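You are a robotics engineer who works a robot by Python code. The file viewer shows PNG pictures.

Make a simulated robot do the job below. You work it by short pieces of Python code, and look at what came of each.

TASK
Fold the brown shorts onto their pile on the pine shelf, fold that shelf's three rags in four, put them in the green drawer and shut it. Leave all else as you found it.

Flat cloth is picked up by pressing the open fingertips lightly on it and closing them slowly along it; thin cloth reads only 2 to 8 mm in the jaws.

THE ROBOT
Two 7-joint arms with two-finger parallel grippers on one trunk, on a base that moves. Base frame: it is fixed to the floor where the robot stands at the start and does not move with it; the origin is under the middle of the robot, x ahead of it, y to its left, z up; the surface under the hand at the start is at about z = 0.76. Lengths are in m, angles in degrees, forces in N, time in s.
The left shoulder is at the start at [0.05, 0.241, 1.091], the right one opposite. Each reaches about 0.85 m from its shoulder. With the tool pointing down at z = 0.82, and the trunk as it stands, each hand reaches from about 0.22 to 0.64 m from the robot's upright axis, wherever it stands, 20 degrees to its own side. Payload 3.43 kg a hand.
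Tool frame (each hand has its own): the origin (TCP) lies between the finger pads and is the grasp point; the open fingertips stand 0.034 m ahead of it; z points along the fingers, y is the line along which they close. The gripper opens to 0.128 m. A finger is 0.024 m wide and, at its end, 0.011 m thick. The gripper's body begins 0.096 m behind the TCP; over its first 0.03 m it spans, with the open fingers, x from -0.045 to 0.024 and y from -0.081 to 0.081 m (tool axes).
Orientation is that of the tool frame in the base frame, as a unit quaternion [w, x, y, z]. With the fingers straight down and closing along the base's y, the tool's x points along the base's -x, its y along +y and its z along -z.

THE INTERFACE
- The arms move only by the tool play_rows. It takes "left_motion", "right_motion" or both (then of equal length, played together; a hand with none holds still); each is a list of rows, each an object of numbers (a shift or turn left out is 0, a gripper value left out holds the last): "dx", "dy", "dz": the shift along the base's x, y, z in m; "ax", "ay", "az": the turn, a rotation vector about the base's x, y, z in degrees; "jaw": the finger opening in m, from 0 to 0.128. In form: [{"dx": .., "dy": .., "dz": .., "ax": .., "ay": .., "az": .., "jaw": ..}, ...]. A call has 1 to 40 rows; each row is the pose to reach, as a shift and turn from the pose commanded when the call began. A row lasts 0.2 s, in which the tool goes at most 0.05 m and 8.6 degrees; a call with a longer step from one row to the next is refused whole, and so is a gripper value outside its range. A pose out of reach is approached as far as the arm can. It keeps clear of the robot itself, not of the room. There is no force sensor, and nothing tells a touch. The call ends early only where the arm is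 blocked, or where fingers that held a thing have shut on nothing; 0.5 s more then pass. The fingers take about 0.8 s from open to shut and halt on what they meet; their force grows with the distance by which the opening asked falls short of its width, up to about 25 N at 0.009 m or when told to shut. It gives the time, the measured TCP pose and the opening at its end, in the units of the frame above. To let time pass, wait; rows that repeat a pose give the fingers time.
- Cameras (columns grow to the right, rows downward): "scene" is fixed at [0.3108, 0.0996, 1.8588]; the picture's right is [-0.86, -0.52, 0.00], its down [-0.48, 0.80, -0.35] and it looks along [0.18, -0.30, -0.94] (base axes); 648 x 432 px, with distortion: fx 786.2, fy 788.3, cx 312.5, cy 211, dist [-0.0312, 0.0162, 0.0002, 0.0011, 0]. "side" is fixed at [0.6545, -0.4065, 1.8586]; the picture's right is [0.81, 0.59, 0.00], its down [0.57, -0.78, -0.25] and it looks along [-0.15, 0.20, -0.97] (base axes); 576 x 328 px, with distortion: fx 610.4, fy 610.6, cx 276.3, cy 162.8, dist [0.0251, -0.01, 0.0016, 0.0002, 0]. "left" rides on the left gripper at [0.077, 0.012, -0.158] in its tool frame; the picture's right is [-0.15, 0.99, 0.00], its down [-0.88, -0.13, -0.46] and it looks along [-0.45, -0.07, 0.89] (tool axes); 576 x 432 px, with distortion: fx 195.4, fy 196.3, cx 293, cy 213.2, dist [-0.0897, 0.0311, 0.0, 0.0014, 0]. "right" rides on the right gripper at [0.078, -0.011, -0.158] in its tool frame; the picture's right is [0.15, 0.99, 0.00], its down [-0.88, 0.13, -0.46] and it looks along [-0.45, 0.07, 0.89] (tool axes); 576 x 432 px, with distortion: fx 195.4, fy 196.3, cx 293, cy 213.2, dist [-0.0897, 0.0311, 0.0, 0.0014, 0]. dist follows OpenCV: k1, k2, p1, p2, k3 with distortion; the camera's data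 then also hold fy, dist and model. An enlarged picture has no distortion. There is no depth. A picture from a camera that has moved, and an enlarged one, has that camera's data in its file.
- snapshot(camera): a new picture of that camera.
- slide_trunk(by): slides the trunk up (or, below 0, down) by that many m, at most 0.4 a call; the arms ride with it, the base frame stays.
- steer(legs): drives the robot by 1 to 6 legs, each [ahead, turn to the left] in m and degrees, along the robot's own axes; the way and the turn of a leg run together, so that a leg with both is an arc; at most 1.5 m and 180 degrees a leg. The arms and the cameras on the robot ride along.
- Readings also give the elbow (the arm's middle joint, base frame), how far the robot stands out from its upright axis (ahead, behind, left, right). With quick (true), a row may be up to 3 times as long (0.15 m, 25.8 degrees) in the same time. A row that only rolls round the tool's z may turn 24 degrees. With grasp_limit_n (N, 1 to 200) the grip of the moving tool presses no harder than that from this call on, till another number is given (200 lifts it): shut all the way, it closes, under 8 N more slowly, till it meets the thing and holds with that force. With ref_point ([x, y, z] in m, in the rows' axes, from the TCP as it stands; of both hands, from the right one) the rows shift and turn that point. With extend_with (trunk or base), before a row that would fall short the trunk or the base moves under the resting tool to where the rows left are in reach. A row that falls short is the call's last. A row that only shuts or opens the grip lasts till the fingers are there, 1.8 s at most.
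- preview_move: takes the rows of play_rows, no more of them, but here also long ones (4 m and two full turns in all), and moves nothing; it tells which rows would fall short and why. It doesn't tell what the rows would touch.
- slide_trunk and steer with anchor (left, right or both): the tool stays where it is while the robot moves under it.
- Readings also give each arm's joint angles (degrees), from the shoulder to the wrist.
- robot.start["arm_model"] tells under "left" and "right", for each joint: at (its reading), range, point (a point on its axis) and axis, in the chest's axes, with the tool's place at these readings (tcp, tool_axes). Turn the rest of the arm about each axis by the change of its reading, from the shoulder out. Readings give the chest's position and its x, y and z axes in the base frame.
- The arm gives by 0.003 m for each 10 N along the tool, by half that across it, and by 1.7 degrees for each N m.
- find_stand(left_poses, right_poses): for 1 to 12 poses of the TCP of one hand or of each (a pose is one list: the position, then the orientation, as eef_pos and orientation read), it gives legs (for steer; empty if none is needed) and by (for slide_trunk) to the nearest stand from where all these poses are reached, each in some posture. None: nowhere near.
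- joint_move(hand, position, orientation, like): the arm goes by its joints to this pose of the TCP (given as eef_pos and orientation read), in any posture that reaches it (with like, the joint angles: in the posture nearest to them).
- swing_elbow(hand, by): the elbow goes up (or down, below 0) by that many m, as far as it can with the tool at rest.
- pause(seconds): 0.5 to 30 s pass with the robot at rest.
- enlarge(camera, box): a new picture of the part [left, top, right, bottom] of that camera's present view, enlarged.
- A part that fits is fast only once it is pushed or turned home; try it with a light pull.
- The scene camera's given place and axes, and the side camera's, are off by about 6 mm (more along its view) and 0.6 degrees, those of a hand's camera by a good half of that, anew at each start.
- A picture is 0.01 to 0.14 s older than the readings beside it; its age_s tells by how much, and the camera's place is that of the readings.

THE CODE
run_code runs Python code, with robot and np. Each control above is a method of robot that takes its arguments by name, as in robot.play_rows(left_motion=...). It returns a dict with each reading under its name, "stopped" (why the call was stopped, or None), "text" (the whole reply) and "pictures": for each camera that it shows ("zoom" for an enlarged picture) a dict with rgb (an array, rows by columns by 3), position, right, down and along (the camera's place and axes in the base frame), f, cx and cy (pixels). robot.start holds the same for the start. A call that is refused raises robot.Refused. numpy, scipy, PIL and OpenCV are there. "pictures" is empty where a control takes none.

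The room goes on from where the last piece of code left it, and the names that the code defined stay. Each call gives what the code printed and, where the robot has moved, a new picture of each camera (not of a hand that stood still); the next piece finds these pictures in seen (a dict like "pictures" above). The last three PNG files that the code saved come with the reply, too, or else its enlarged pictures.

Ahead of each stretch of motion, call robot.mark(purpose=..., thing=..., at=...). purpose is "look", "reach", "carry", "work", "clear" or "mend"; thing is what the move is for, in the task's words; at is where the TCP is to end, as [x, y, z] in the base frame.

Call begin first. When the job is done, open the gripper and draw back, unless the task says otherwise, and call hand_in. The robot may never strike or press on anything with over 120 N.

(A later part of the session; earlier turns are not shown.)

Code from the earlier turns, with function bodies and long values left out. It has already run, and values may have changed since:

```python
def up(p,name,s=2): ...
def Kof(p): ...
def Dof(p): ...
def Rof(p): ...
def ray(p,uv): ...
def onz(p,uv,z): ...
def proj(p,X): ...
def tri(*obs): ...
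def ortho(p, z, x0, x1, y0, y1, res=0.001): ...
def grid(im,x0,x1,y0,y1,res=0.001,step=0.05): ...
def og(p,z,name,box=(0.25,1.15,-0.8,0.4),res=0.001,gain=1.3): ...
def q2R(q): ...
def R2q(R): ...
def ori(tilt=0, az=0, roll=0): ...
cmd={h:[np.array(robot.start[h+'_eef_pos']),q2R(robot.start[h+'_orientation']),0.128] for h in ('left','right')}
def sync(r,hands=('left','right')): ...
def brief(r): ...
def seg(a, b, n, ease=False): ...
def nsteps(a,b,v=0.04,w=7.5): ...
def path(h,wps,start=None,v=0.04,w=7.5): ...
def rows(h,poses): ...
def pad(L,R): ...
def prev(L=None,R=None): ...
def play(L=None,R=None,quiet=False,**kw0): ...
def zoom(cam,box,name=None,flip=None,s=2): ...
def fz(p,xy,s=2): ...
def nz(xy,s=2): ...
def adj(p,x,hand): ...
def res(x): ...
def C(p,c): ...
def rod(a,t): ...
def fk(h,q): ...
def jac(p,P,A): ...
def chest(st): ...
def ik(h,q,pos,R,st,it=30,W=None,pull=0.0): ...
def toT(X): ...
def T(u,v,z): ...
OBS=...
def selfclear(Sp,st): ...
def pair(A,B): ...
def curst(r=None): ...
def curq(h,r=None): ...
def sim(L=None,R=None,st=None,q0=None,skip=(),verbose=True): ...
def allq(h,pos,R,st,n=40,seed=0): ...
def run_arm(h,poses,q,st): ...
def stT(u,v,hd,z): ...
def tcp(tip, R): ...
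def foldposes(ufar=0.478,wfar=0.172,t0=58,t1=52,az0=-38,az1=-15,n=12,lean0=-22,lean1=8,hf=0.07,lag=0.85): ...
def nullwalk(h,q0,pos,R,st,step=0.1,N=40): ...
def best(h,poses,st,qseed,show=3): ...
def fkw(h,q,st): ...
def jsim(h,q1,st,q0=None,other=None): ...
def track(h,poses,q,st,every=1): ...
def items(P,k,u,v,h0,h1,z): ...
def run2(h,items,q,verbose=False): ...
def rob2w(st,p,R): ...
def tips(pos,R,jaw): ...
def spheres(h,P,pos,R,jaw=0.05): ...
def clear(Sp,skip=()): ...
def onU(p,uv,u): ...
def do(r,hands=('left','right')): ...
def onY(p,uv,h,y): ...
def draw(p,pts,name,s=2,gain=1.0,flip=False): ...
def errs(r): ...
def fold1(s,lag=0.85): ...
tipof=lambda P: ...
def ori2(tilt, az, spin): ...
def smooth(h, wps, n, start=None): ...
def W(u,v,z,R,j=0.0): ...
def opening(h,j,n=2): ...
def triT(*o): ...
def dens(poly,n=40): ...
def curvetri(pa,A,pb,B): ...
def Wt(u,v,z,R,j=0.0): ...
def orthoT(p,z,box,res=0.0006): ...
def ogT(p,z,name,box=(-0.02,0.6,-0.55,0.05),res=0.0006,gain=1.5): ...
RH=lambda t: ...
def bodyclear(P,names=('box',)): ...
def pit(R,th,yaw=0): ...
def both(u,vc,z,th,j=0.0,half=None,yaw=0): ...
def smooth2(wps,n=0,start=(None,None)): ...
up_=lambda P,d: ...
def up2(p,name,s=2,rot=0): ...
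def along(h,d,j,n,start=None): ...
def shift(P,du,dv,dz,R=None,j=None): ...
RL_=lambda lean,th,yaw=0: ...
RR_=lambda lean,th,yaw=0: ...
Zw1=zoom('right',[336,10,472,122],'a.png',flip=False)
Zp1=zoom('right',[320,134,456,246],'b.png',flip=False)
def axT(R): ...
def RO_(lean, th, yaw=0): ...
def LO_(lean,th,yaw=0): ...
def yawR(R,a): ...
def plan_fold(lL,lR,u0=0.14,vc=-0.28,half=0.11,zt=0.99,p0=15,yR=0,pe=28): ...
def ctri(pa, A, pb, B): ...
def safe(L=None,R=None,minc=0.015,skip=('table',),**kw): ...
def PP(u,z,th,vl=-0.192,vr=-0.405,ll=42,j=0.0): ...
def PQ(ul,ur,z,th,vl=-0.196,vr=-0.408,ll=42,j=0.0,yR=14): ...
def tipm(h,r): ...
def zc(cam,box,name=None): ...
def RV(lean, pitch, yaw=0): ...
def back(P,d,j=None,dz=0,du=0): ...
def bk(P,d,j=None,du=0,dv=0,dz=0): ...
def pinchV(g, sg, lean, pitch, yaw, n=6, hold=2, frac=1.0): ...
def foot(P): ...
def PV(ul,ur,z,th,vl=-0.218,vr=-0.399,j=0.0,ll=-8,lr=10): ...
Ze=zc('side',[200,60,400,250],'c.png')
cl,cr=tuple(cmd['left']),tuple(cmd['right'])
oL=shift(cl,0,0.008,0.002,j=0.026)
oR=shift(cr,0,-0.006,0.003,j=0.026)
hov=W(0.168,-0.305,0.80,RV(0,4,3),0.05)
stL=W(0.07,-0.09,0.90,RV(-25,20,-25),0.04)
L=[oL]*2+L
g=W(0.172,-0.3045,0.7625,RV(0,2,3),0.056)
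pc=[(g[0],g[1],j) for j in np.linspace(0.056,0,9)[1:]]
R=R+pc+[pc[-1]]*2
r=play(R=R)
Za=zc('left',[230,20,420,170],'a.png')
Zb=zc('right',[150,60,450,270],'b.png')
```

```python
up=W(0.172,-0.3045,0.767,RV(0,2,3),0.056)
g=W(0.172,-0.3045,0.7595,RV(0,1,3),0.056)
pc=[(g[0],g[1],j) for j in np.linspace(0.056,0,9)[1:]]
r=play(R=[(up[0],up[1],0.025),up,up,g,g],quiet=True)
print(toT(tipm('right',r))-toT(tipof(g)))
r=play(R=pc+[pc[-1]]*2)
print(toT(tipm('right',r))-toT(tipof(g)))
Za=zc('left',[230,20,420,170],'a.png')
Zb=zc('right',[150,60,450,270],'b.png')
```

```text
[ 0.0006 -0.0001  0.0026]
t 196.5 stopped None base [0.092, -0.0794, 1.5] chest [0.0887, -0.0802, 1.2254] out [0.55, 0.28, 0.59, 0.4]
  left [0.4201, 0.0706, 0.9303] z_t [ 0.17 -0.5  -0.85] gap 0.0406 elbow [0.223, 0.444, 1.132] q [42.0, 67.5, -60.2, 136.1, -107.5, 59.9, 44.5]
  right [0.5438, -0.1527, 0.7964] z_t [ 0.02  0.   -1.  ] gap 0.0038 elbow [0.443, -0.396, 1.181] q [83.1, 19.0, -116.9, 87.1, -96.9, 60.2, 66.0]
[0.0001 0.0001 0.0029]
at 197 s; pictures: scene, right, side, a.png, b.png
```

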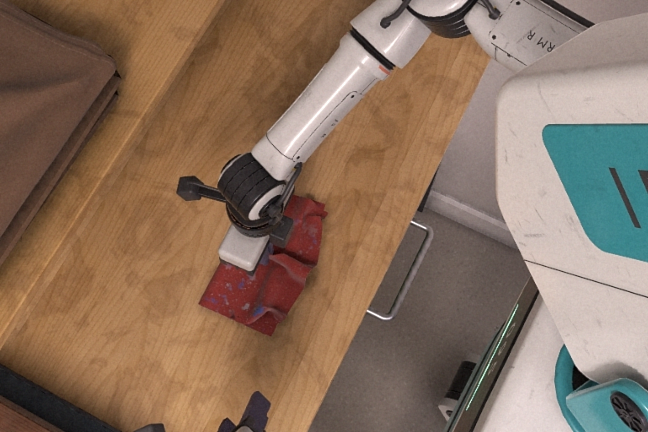

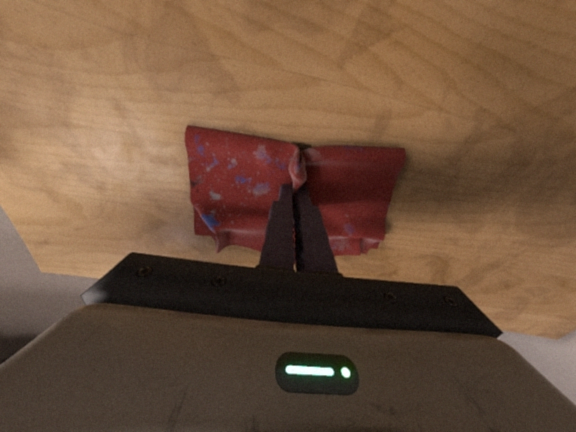

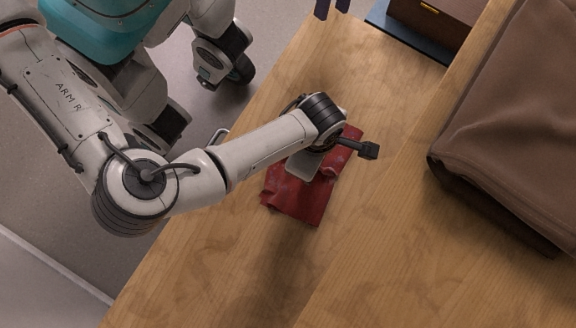

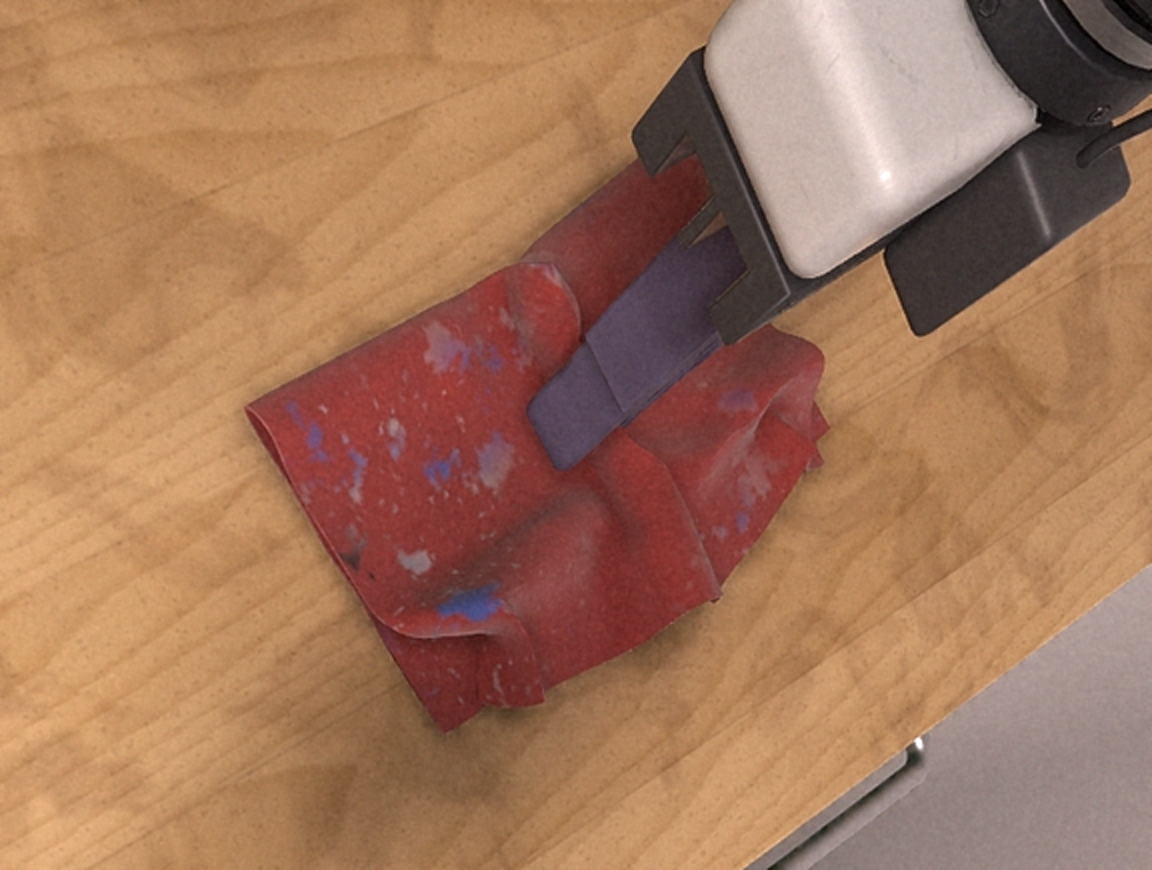

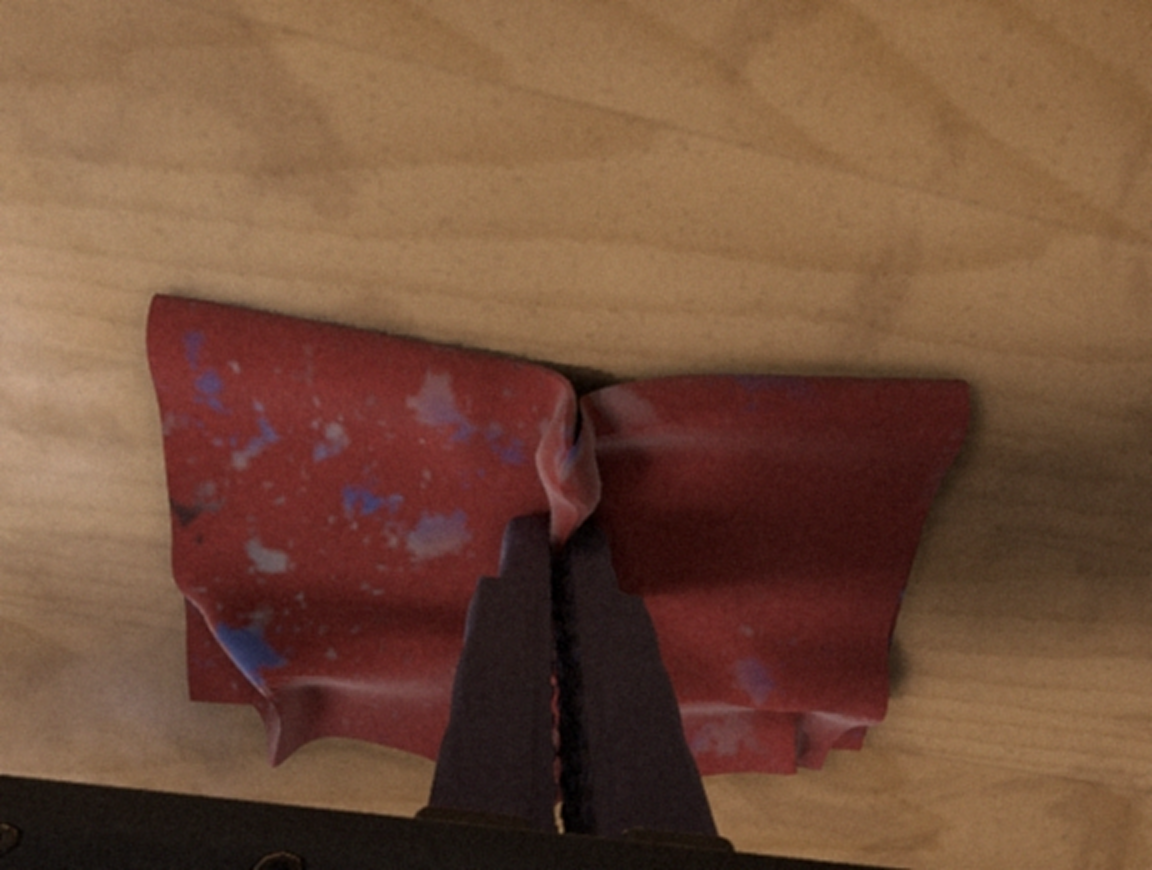

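```python
R=smooth('right',[W(0.17,-0.305,0.82,RV(0,1,3)),W(0.155,-0.33,0.885,RV(0,0,2)),W(0.125,-0.42,0.905,RV(-5,0,0))],9)
q=safe(R=R)
robot.mark(purpose='work',thing='red rag',at=[float(x) for x in R[-1][0]])
r=play(R=R)
Za=zc('left',[290,10,460,160],'a.png')
Zb=zc('right',[200,110,400,280],'b.png')
Zc=zc('scene',[230,90,420,280],'c.png')
```

```text
{'r.shelf': (0.023, 4), 'r.pile': (0.048, 4)} n 9
  q {'left': array([  42.,   68.,  -60.,  136., -108.,   60.,   44.]), 'right': array([ 103.,   42., -115.,  113.,  -90.,   76.,   66.])}
t 198.8 stopped None base [0.092, -0.0794, 1.5] chest [0.0889, -0.0803, 1.226] out [0.51, 0.28, 0.59, 0.5]
  left [0.4203, 0.0707, 0.9302] z_t [ 0.17 -0.5  -0.85] gap 0.0406 elbow [0.223, 0.444, 1.133] q [42.0, 67.6, -60.3, 136.0, -107.6, 59.8, 44.4]
  right [0.5059, -0.2692, 0.9406] z_t [ 0.01 -0.09 -1.  ] gap 0.0038 elbow [0.387, -0.508, 1.275] q [103.7, 42.1, -116.3, 113.3, -89.3, 74.9, 65.9]
at 201 s; pictures: scene, right, side, a.png, b.png, c.png
```

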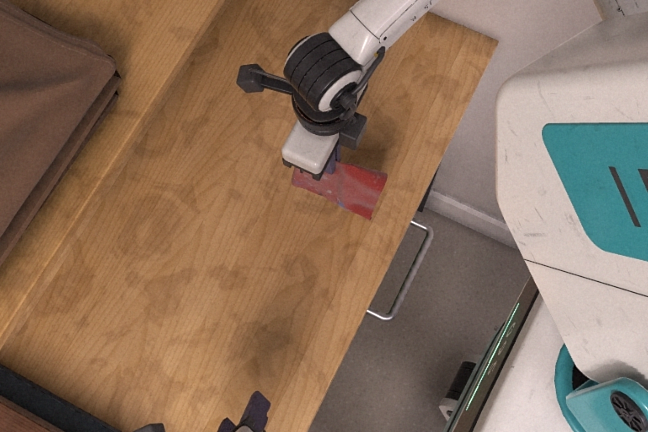

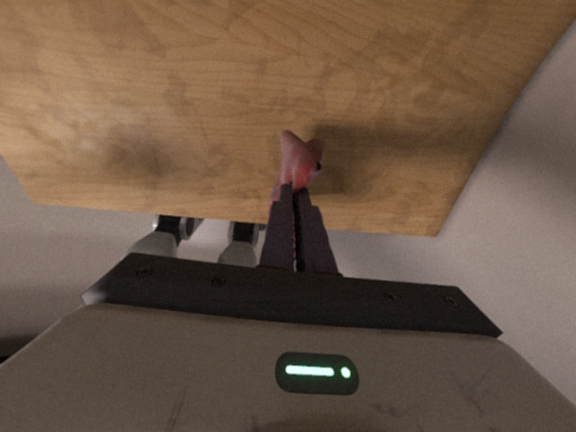

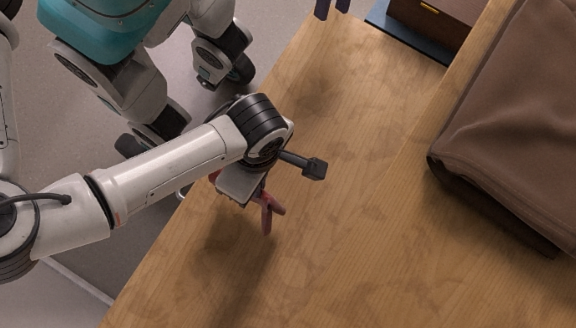

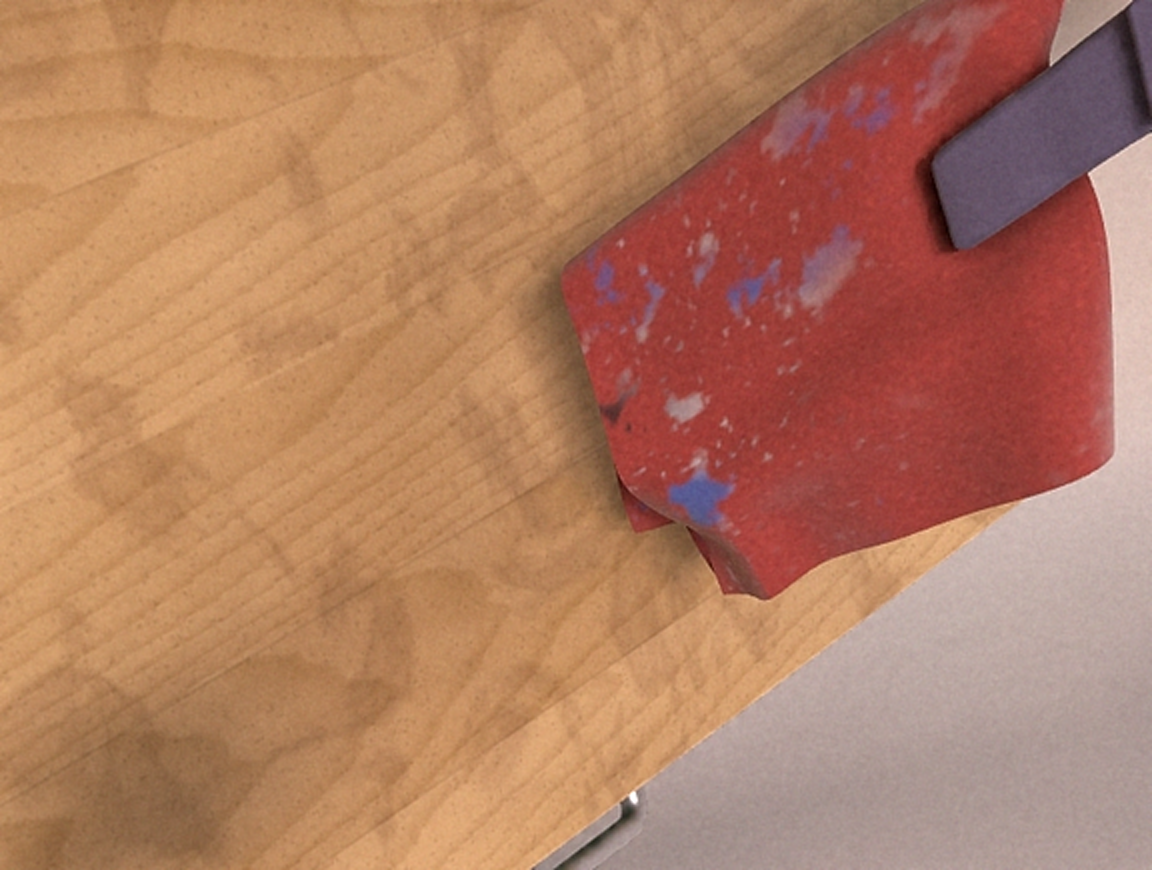

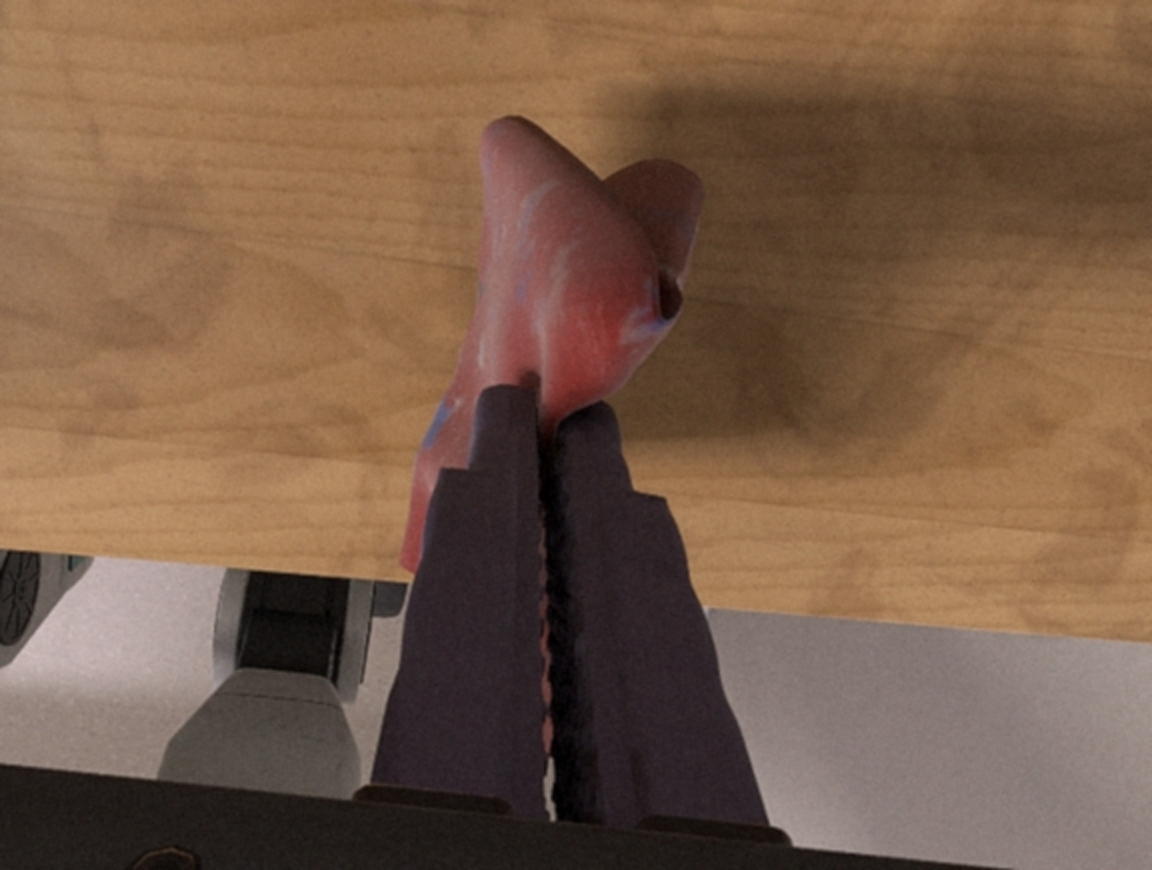

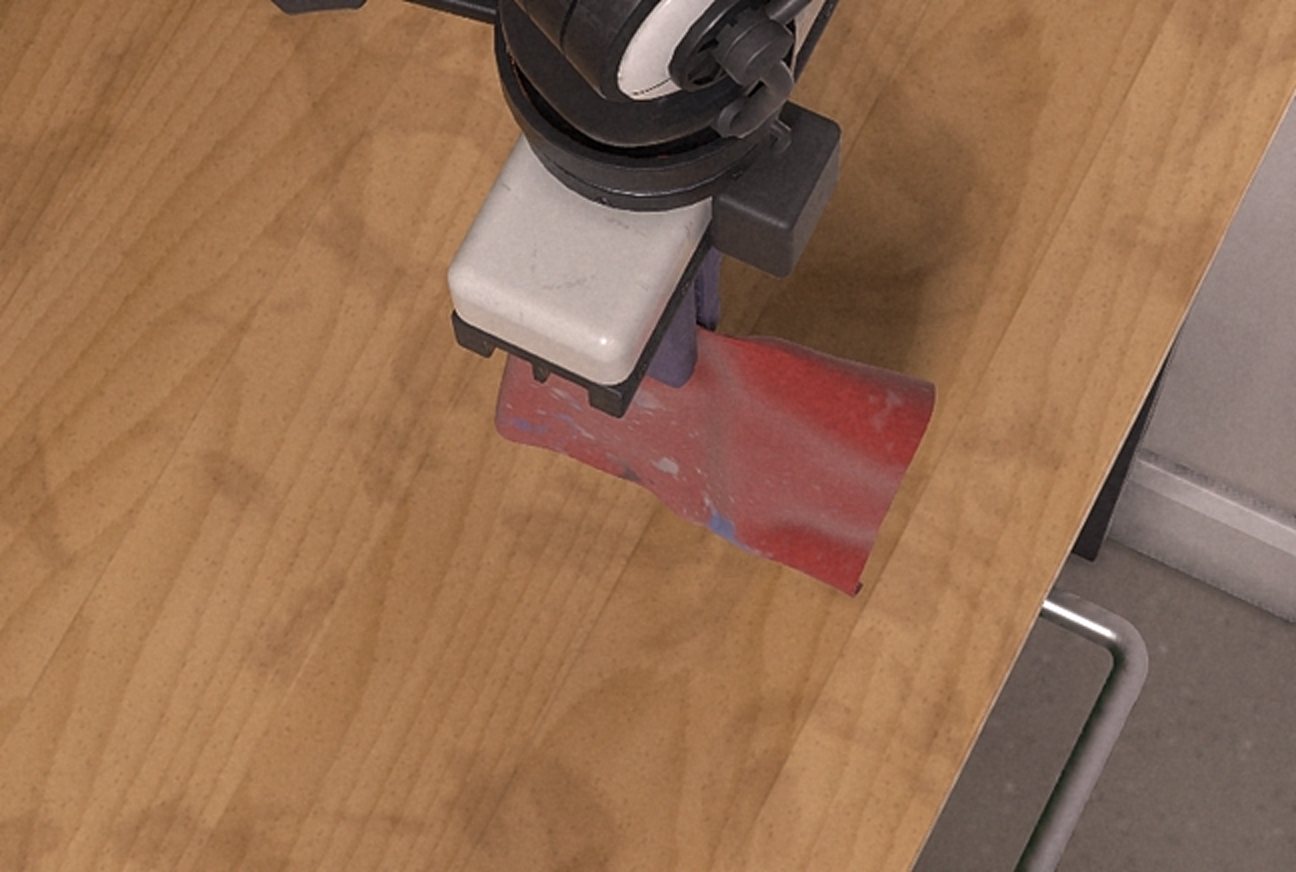

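```python
u=0.10
R=smooth('right',[W(u+0.01,-0.54,0.90,RV(-24,3,0)),W(u,-0.605,0.878,RV(-33,5,0)),W(u,-0.60,0.853,RV(-35,5,0)),W(u,-0.56,0.812,RV(-42,5,0)),W(u,-0.515,0.778,RV(-48,5,0))],16)
q,d=sim(R=R); print(d['r.table'],d['r.wallR'])
q=safe(R=R,minc=0.02)
robot.mark(purpose='carry',thing='red rag',at=[float(x) for x in R[-1][0]])
r=play(R=R)
Zb=zc('right',[220,90,440,280],'b.png')
Zc=zc('scene',[290,40,480,210],'c.png')
Ze=zc('side',[130,160,330,328],'a.png')
```

```text
{'r.wallR': (0.045, 7)} n 16
  q {'left': array([  42.,   68.,  -60.,  136., -108.,   60.,   44.]), 'right': array([  81.,   17., -133.,   97., -115.,   95.,   89.])}
(0.05, 15) (0.045, 7)
{'r.wallR': (0.045, 7)} n 16
  q {'left': array([  42.,   68.,  -60.,  136., -108.,   60.,   44.]), 'right': array([  81.,   17., -133.,   97., -115.,   95.,   89.])}
t 204.3 stopped None base [0.092, -0.0794, 1.5] chest [0.0889, -0.0803, 1.2272] out [0.47, 0.28, 0.59, 0.4]
  left [0.4203, 0.0704, 0.9304] z_t [ 0.17 -0.5  -0.85] gap 0.0406 elbow [0.223, 0.444, 1.133] q [41.9, 67.5, -60.4, 136.0, -107.8, 59.7, 44.4]
  right [0.4834, -0.3432, 0.8022] z_t [ 0.14 -0.73 -0.67] gap 0.0038 elbow [0.434, -0.404, 1.148] q [76.7, 20.1, -126.4, 97.3, -119.7, 100.3, 85.8]
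at 204 s; pictures: scene, right, side, b.png, c.png, a.png
```

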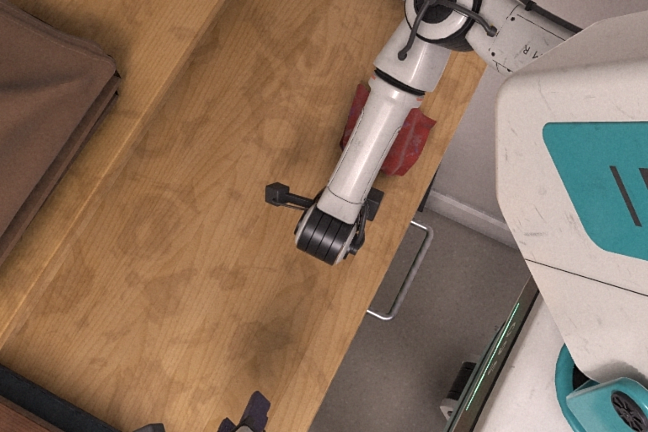

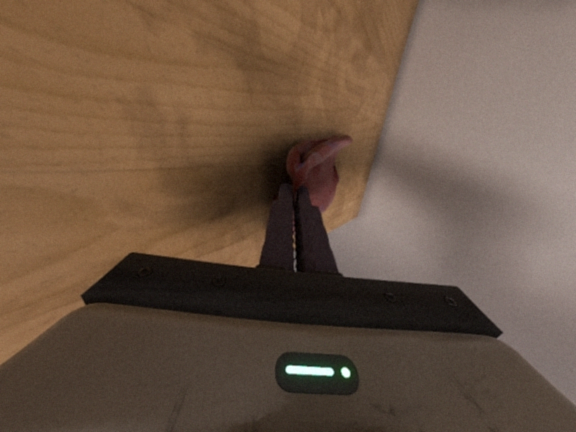

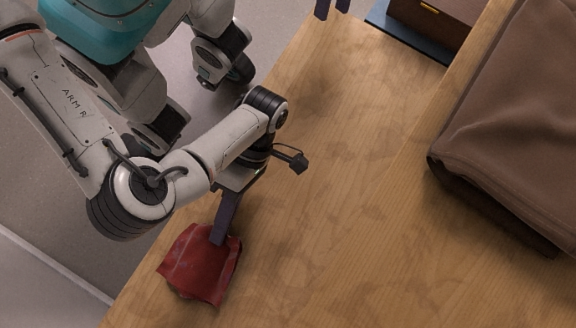

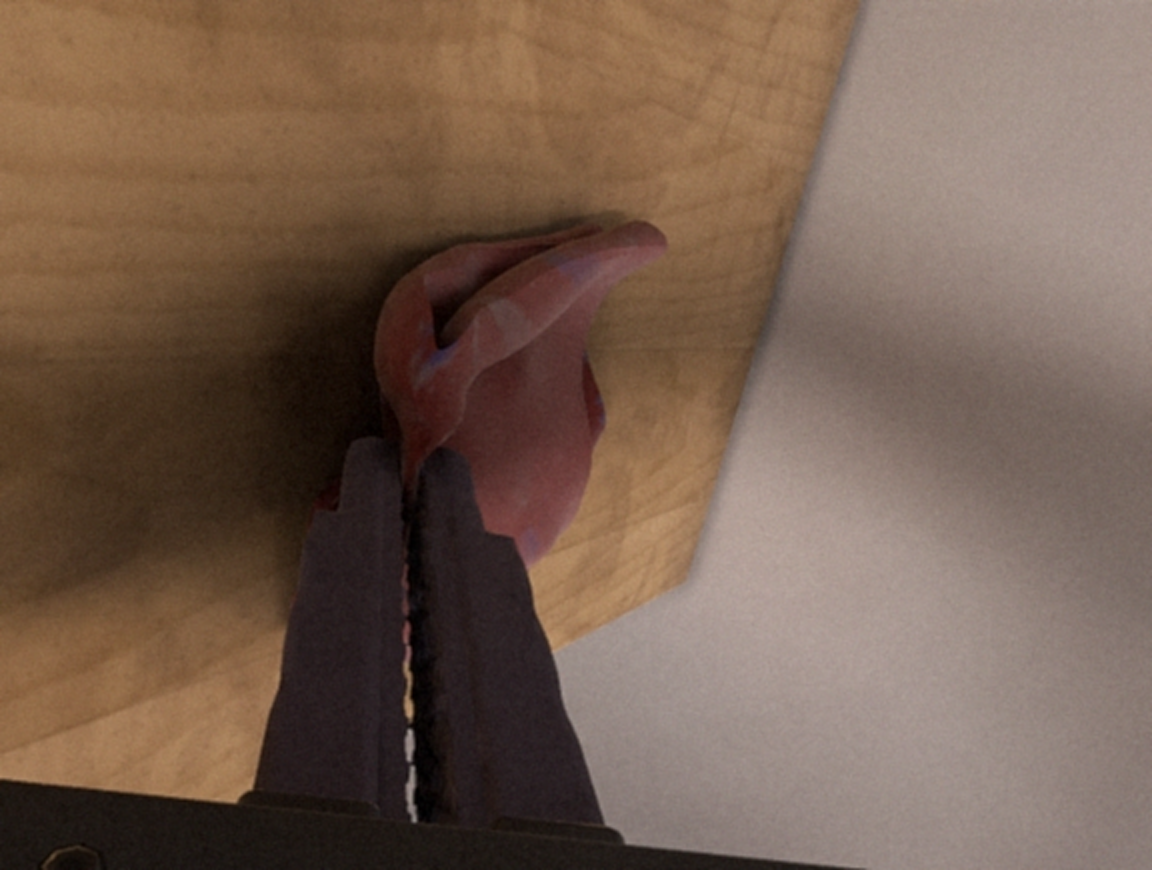

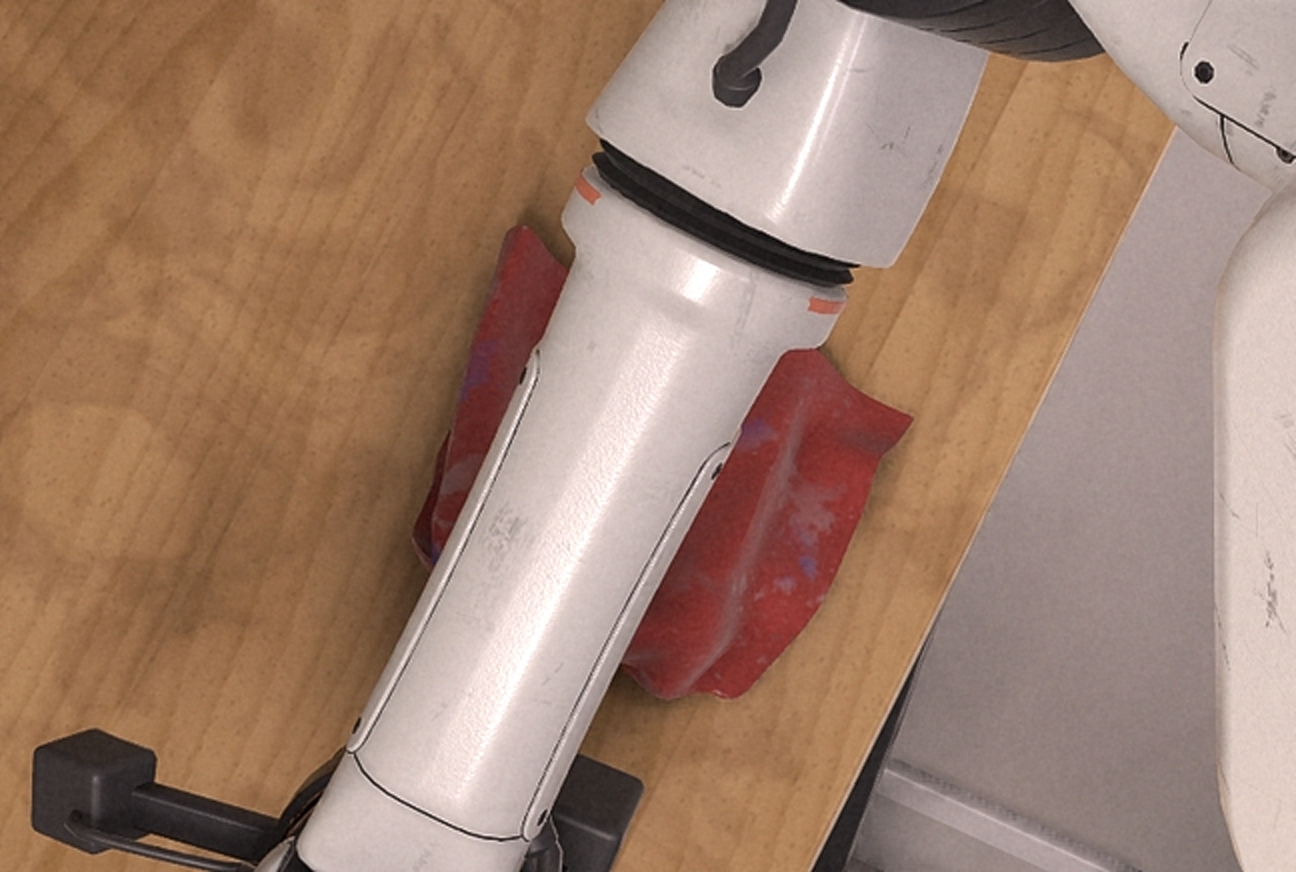

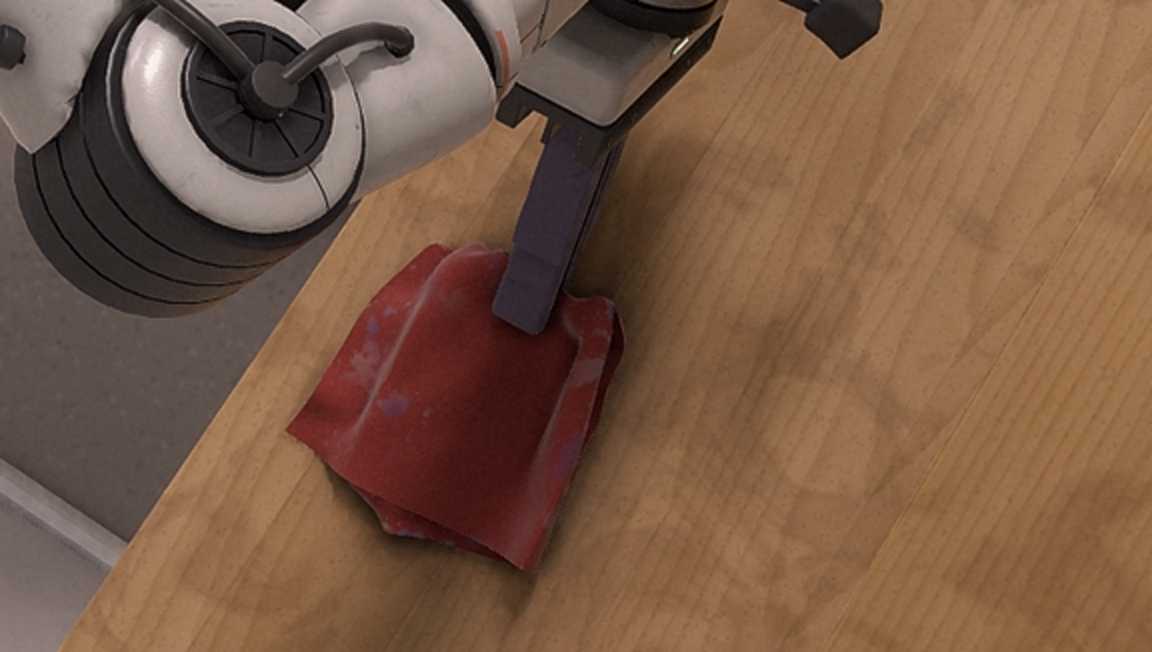

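```python
OBS['white']=([0.47,-0.61,1.11],[0.6,-0.43,1.17])
cr=tuple(cmd['right'])
oR=shift(cr,0,0,0.003,j=0.024)
for pe,ze in [(58,1.19),(70,1.18)]:
    hov=W(0.42,-0.455,ze,RV(0,pe,0),0.04)
    R=[oR]*2+smooth('right',[bk(oR,0.04,dv=0.006),W(0.11,-0.45,0.90,RV(-28,20),0.03),W(0.17,-0.45,1.05,RV(-10,42),0.035),W(0.25,-0.455,1.17,RV(0,pe-3),0.04),hov],0,start=oR)
    q,d=sim(R=R)
    g=W(0.52,-0.44,1.15,RV(0,pe,0),0.04)
    q,d=sim(R=seg(hov,g,4),q0=q)
```

```text
{'r.err': (-0.012, 11), 'r.lim': (2.063, 12), 'r.wallR': (0.01, 15)} n 21
  q {'left': array([  42.,   68.,  -60.,  136., -108.,   60.,   44.]), 'right': array([ 112.,   45., -101.,   95., -122.,   56.,   60.])}
{'r.shelf': (0.024, 3), 'r.pile': (0.034, 3), 'r.white': (-0.012, 2)} n 4
  q {'left': array([  42.,   68.,  -60.,  136., -108.,   60.,   44.]), 'right': array([ 103.,   29., -102.,   66., -118.,   45.,   51.])}
{'r.err': (-0.013, 12), 'r.lim': (1.808, 14), 'r.shelf': (0.048, 17), 'r.wallR': (0.001, 15)} n 21
  q {'left': array([  42.,   68.,  -60.,  136., -108.,   60.,   44.]), 'right': array([ 111.,   48., -109.,  104., -146.,   50.,   81.])}
{'r.shelf': (0.022, 3), 'r.pile': (0.016, 3), 'r.white': (-0.012, 2)} n 4
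  q {'left': array([  42.,   68.,  -60.,  136., -108.,   60.,   44.]), 'right': array([ 103.,   33., -109.,   76., -145.,   38.,   78.])}
at 204 s; pictures: none, as the robot has not moved
```

```python
hov=W(0.42,-0.452,1.19,RV(0,55,0),0.04)
for vm,u2,p2 in [(-0.38,0.19,35),(-0.40,0.19,30),(-0.36,0.18,40)]:
    R=[oR]*2+smooth('right',[bk(oR,0.04,dv=0.006),W(0.12,vm-0.04,0.90,RV(-30,15),0.03),W(u2,vm,1.05,RV(-15,p2),0.035),W(0.255,vm-0.02,1.17,RV(-8,p2+12),0.04),W(0.33,-0.435,1.20,RV(-3,53),0.04),hov],0,start=oR)
    q,d=sim(R=R)
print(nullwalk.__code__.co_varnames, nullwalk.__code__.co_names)
```

```text
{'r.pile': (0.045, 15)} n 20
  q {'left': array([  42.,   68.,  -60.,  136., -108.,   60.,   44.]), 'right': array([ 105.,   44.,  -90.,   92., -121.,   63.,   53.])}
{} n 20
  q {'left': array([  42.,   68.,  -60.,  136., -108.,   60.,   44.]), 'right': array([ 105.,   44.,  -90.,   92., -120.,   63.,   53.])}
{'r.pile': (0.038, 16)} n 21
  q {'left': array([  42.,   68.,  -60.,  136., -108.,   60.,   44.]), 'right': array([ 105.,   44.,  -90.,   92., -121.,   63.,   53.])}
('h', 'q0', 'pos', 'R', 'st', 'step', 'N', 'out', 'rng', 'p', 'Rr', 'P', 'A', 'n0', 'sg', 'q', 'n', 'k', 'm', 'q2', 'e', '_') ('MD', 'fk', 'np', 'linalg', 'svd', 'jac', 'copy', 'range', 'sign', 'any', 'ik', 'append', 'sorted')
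at 204 s; pictures: none, as the robot has not moved
```

```python
vm,u2,p2=-0.40,0.19,30
R=[oR]*2+smooth('right',[bk(oR,0.04,dv=0.006),W(0.12,vm-0.04,0.90,RV(-30,15),0.03),W(u2,vm,1.05,RV(-15,p2),0.035),W(0.255,vm-0.02,1.17,RV(-8,p2+12),0.04),W(0.33,-0.435,1.20,RV(-3,53),0.04),hov],0,start=oR)
q=safe(R=R,minc=0.03)
robot.mark(purpose='clear',thing='red rag',at=[float(x) for x in R[4][0]])
r=play(R=R[:5],quiet=True)
robot.mark(purpose='reach',thing='white rag',at=[float(x) for x in hov[0]])
r=play(R=R[5:])
Zc=zc('scene',[290,40,480,210],'c.png')
```

```text
{} n 20
  q {'left': array([  42.,   68.,  -60.,  136., -108.,   60.,   44.]), 'right': array([ 105.,   44.,  -90.,   92., -120.,   63.,   53.])}
t 209.5 stopped None base [0.092, -0.0794, 1.5] chest [0.0888, -0.0802, 1.2259] out [0.72, 0.28, 0.59, 0.5]
  left [0.4202, 0.0706, 0.9303] z_t [ 0.17 -0.5  -0.85] gap 0.0406 elbow [0.223, 0.444, 1.133] q [42.0, 67.5, -60.3, 136.1, -107.6, 59.8, 44.5]
  right [0.7757, -0.2835, 1.212] z_t [ 0.82  0.06 -0.58] gap 0.0388 elbow [0.381, -0.512, 1.29] q [105.5, 43.3, -90.0, 91.2, -119.9, 63.1, 52.6]
at 209 s; pictures: scene, right, side, c.png
```

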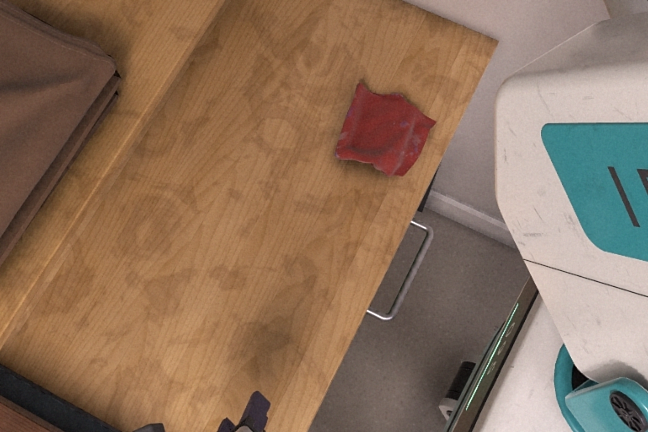

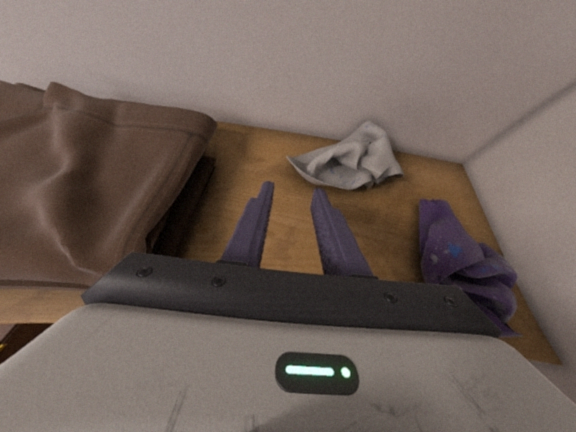

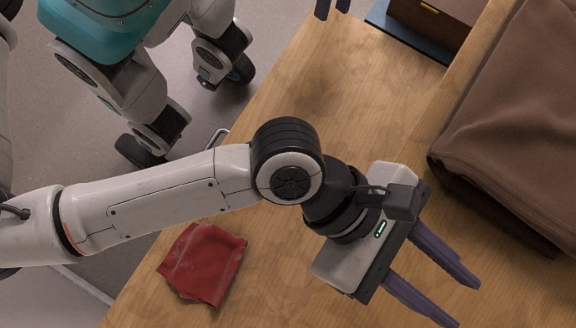

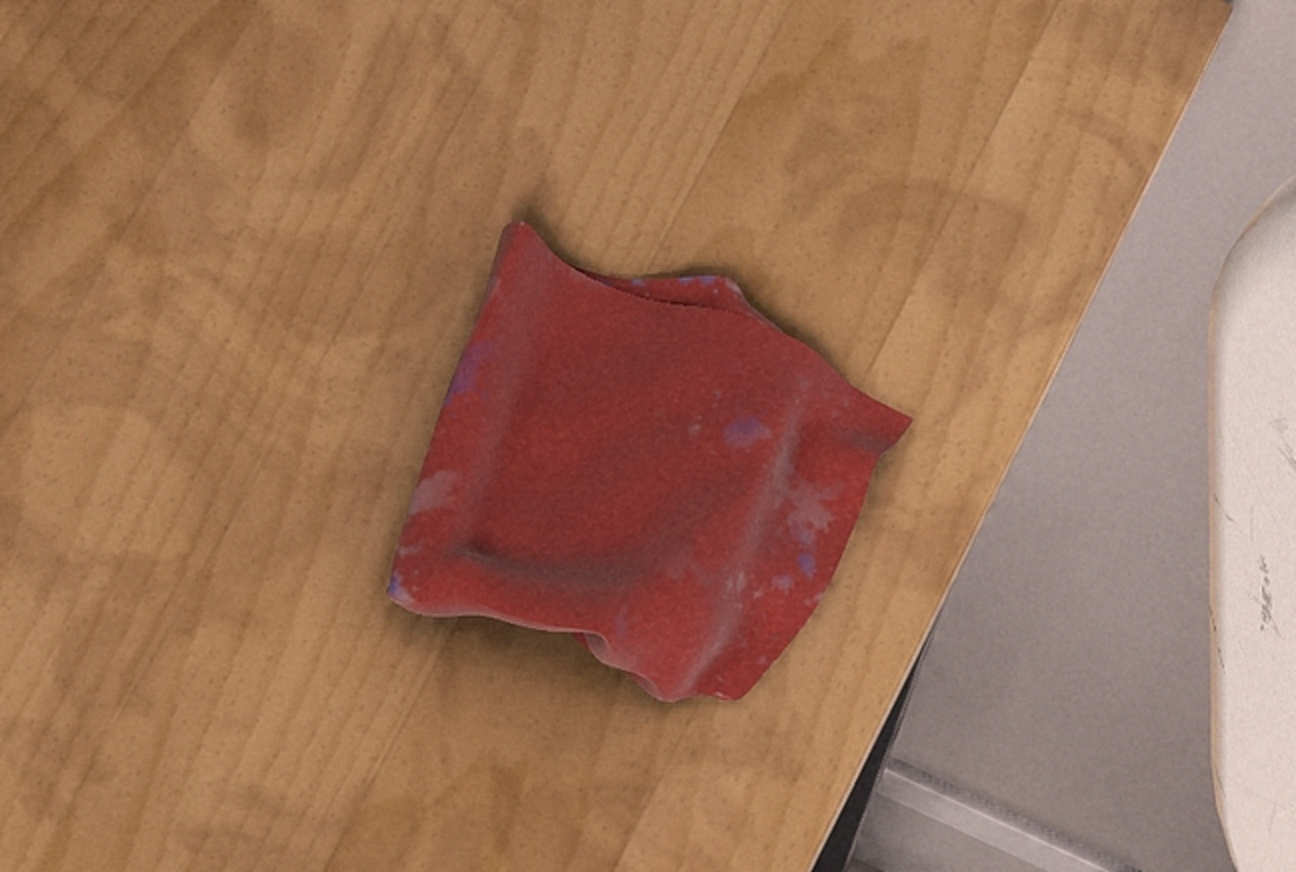

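```python
print([toT(onz(Zc,nz(p),0.772))[:2].round(3).tolist() for p in [(518,222),(913,417),(740,699),(388,596)]])
Zw2=zc('right',[276,105,412,207],'a.png')
Zp2=zc('right',[390,190,545,345],'b.png')
Ze=zc('side',[140,205,270,320],'c.png')
Zw1c=C(Zw1,'right'); Zp1c=C(Zp1,'right')
```

```text
[[0.165, -0.617], [0.031, -0.611], [0.039, -0.504], [0.145, -0.488]]
at 209 s; pictures: a.png, b.png, c.png
```

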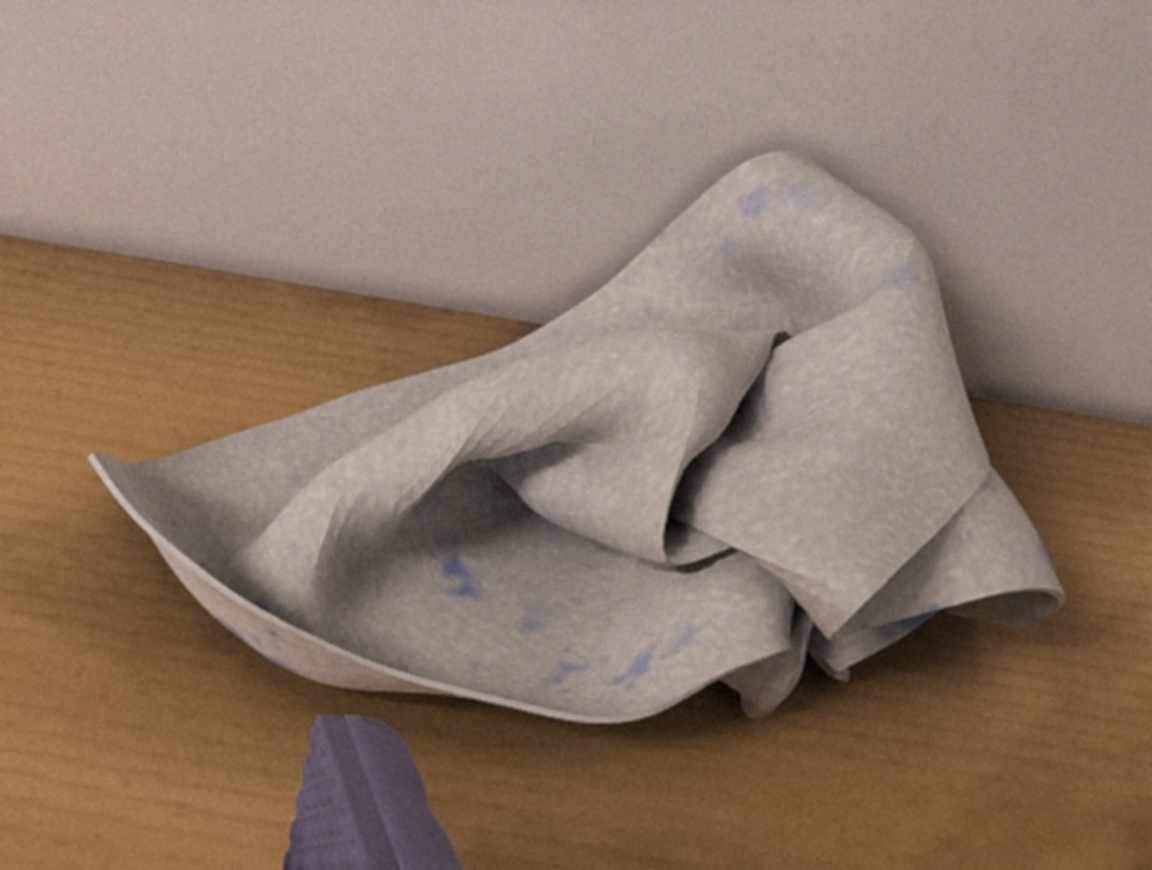

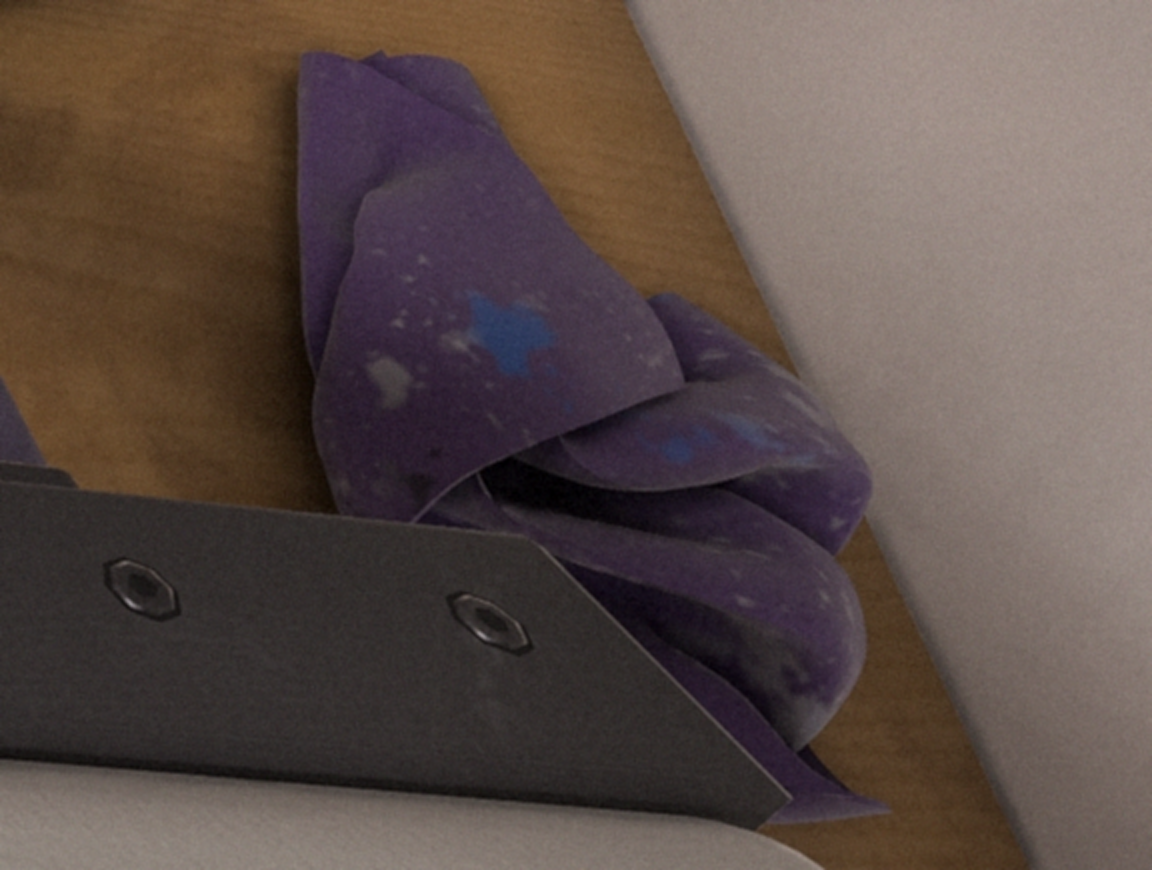

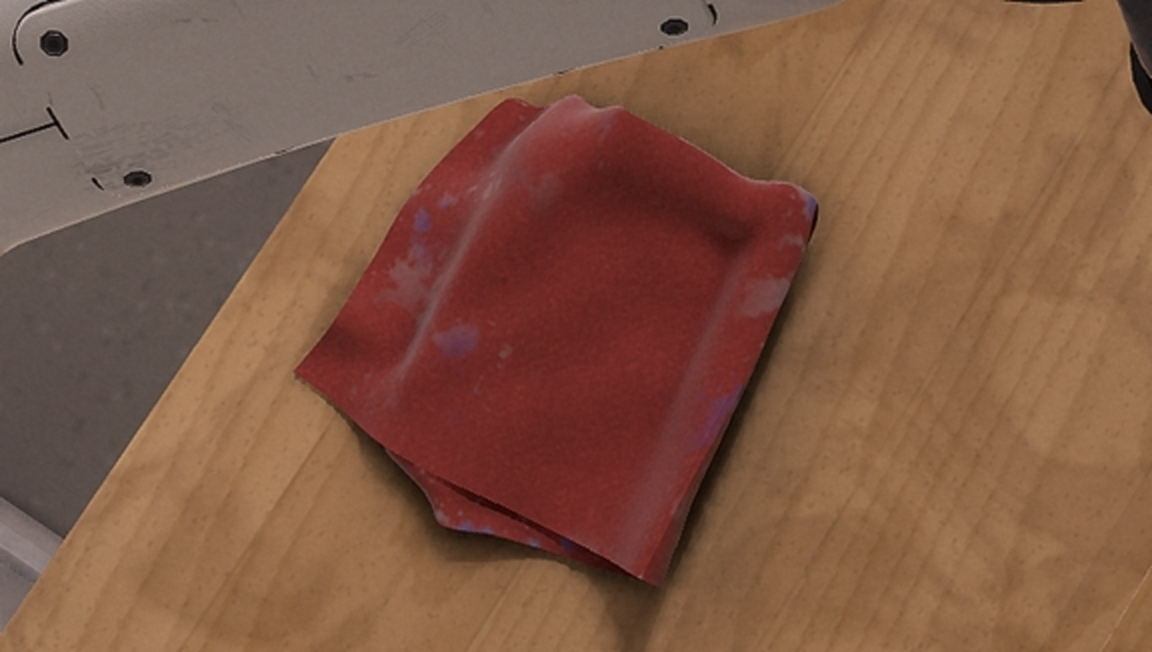

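```python
print(triT((Zw2,nz((92,457))),(Zw1c,nz((203,130)))))
e1=ctri(Zw2,[(125,500),(165,545),(240,598),(340,655),(450,692),(600,720),(722,678),(786,648)],Zw1c,[(203,130),(196,200),(188,300),(190,400),(205,500),(240,610),(285,695),(335,760),(400,780),(495,785),(548,700)])
e2=ctri(Zw2,[(118,464),(180,452),(300,412),(420,372),(520,340),(650,240),(770,152)],Zw1c,[(203,130),(203,95),(193,72),(215,62),(300,60),(430,70),(580,110),(800,110),(940,128),(985,160)])
print('blue',triT((Zw2,nz((457,577))),(Zw1c,nz((338,462)))),triT((Zw2,nz((755,200))),(Zw1c,nz((903,200)))))
print('purple', triT((Zp2,nz((510,335))),(Zp1c,nz((588,467)))), triT((Zp2,nz((888,810))),(Zp1c,nz((478,797)))),triT((Zp2,nz((304,53))),(Zp1c,nz((686,72)))),triT((Zp2,nz((383,51))),(Zp1c,nz((736,81)))),triT((Zp2,nz((388,380))),(Zp1c,nz((482,468)))))
```

```text
(array([ 0.5198, -0.4402,  1.149 ]), array([0.0011, 0.0011]))
(125, 500) [ 0.505 -0.447  1.153] 0.0
(165, 545) [ 0.495 -0.454  1.155] 0.0
(240, 598) [ 0.486 -0.468  1.155] 0.0003
(340, 655) [ 0.494 -0.49   1.136] 0.0013
(450, 692) [ 0.51  -0.52   1.107] 0.0003
(600, 720) [ 0.702 -0.662  0.854] 0.0
(722, 678) [ 0.497 -0.562  1.138] 0.0
(786, 648) [ 0.503 -0.573  1.143] 0.0001
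(118, 464) [ 0.526 -0.445  1.142] 0.0008
(180, 452) [ 0.551 -0.458  1.12 ] 0.0
(300, 412) [ 0.572 -0.484  1.116] 0.0001
(420, 372) [ 0.59  -0.511  1.116] 0.0001
(520, 340) [ 0.603 -0.534  1.118] 0.0002
(650, 240) [ 0.613 -0.556  1.142] 0.0001
(770, 152) [ 0.612 -0.57   1.167] 0.0
blue (array([ 0.5313, -0.5184,  1.1182]), array([0.0008, 0.0008])) (array([ 0.6033, -0.5688,  1.1622]), array([0.0002, 0.0002]))
purple (array([ 0.4002, -0.6769,  1.1523]), array([0.001, 0.001])) (array([ 0.3077, -0.7262,  1.1519]), array([0.0008, 0.0008])) (array([ 0.4964, -0.6703,  1.123 ]), array([0., 0.])) (array([ 0.5095, -0.7083,  1.1134]), array([0.0003, 0.0003])) (array([ 0.3881, -0.6488,  1.1442]), array([0.0008, 0.0008]))
at 209 s; pictures: none, as the robot has not moved
```

```python
print([toT(onz(Zw2,nz(p),1.119)).round(3).tolist() for p in [(5,236),(540,325),(1150,420)]])
Rw=RV(0,52,24)
gW=W(0.512,-0.446,1.142,Rw,0.032)
hW=shift(bk(gW,0.03),0,0,0.008)
R=smooth('right',[hW],0)
q,d=sim(R=R+seg(hW,gW,3),skip=('white',))
print(prev(R=R+seg(hW,gW,3))['text'])
```

```text
[[0.609, -0.414, 1.119], [0.608, -0.538, 1.119], [0.609, -0.688, 1.119]]
{'r.shelf': (0.017, 6)} n 7
  q {'left': array([  42.,   68.,  -60.,  136., -108.,   60.,   44.]), 'right': array([ 95.,  31., -83.,  50., -85.,  49., -10.])}
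every row is in reach
every row is in reach
at 209 s; pictures: scene, side
```

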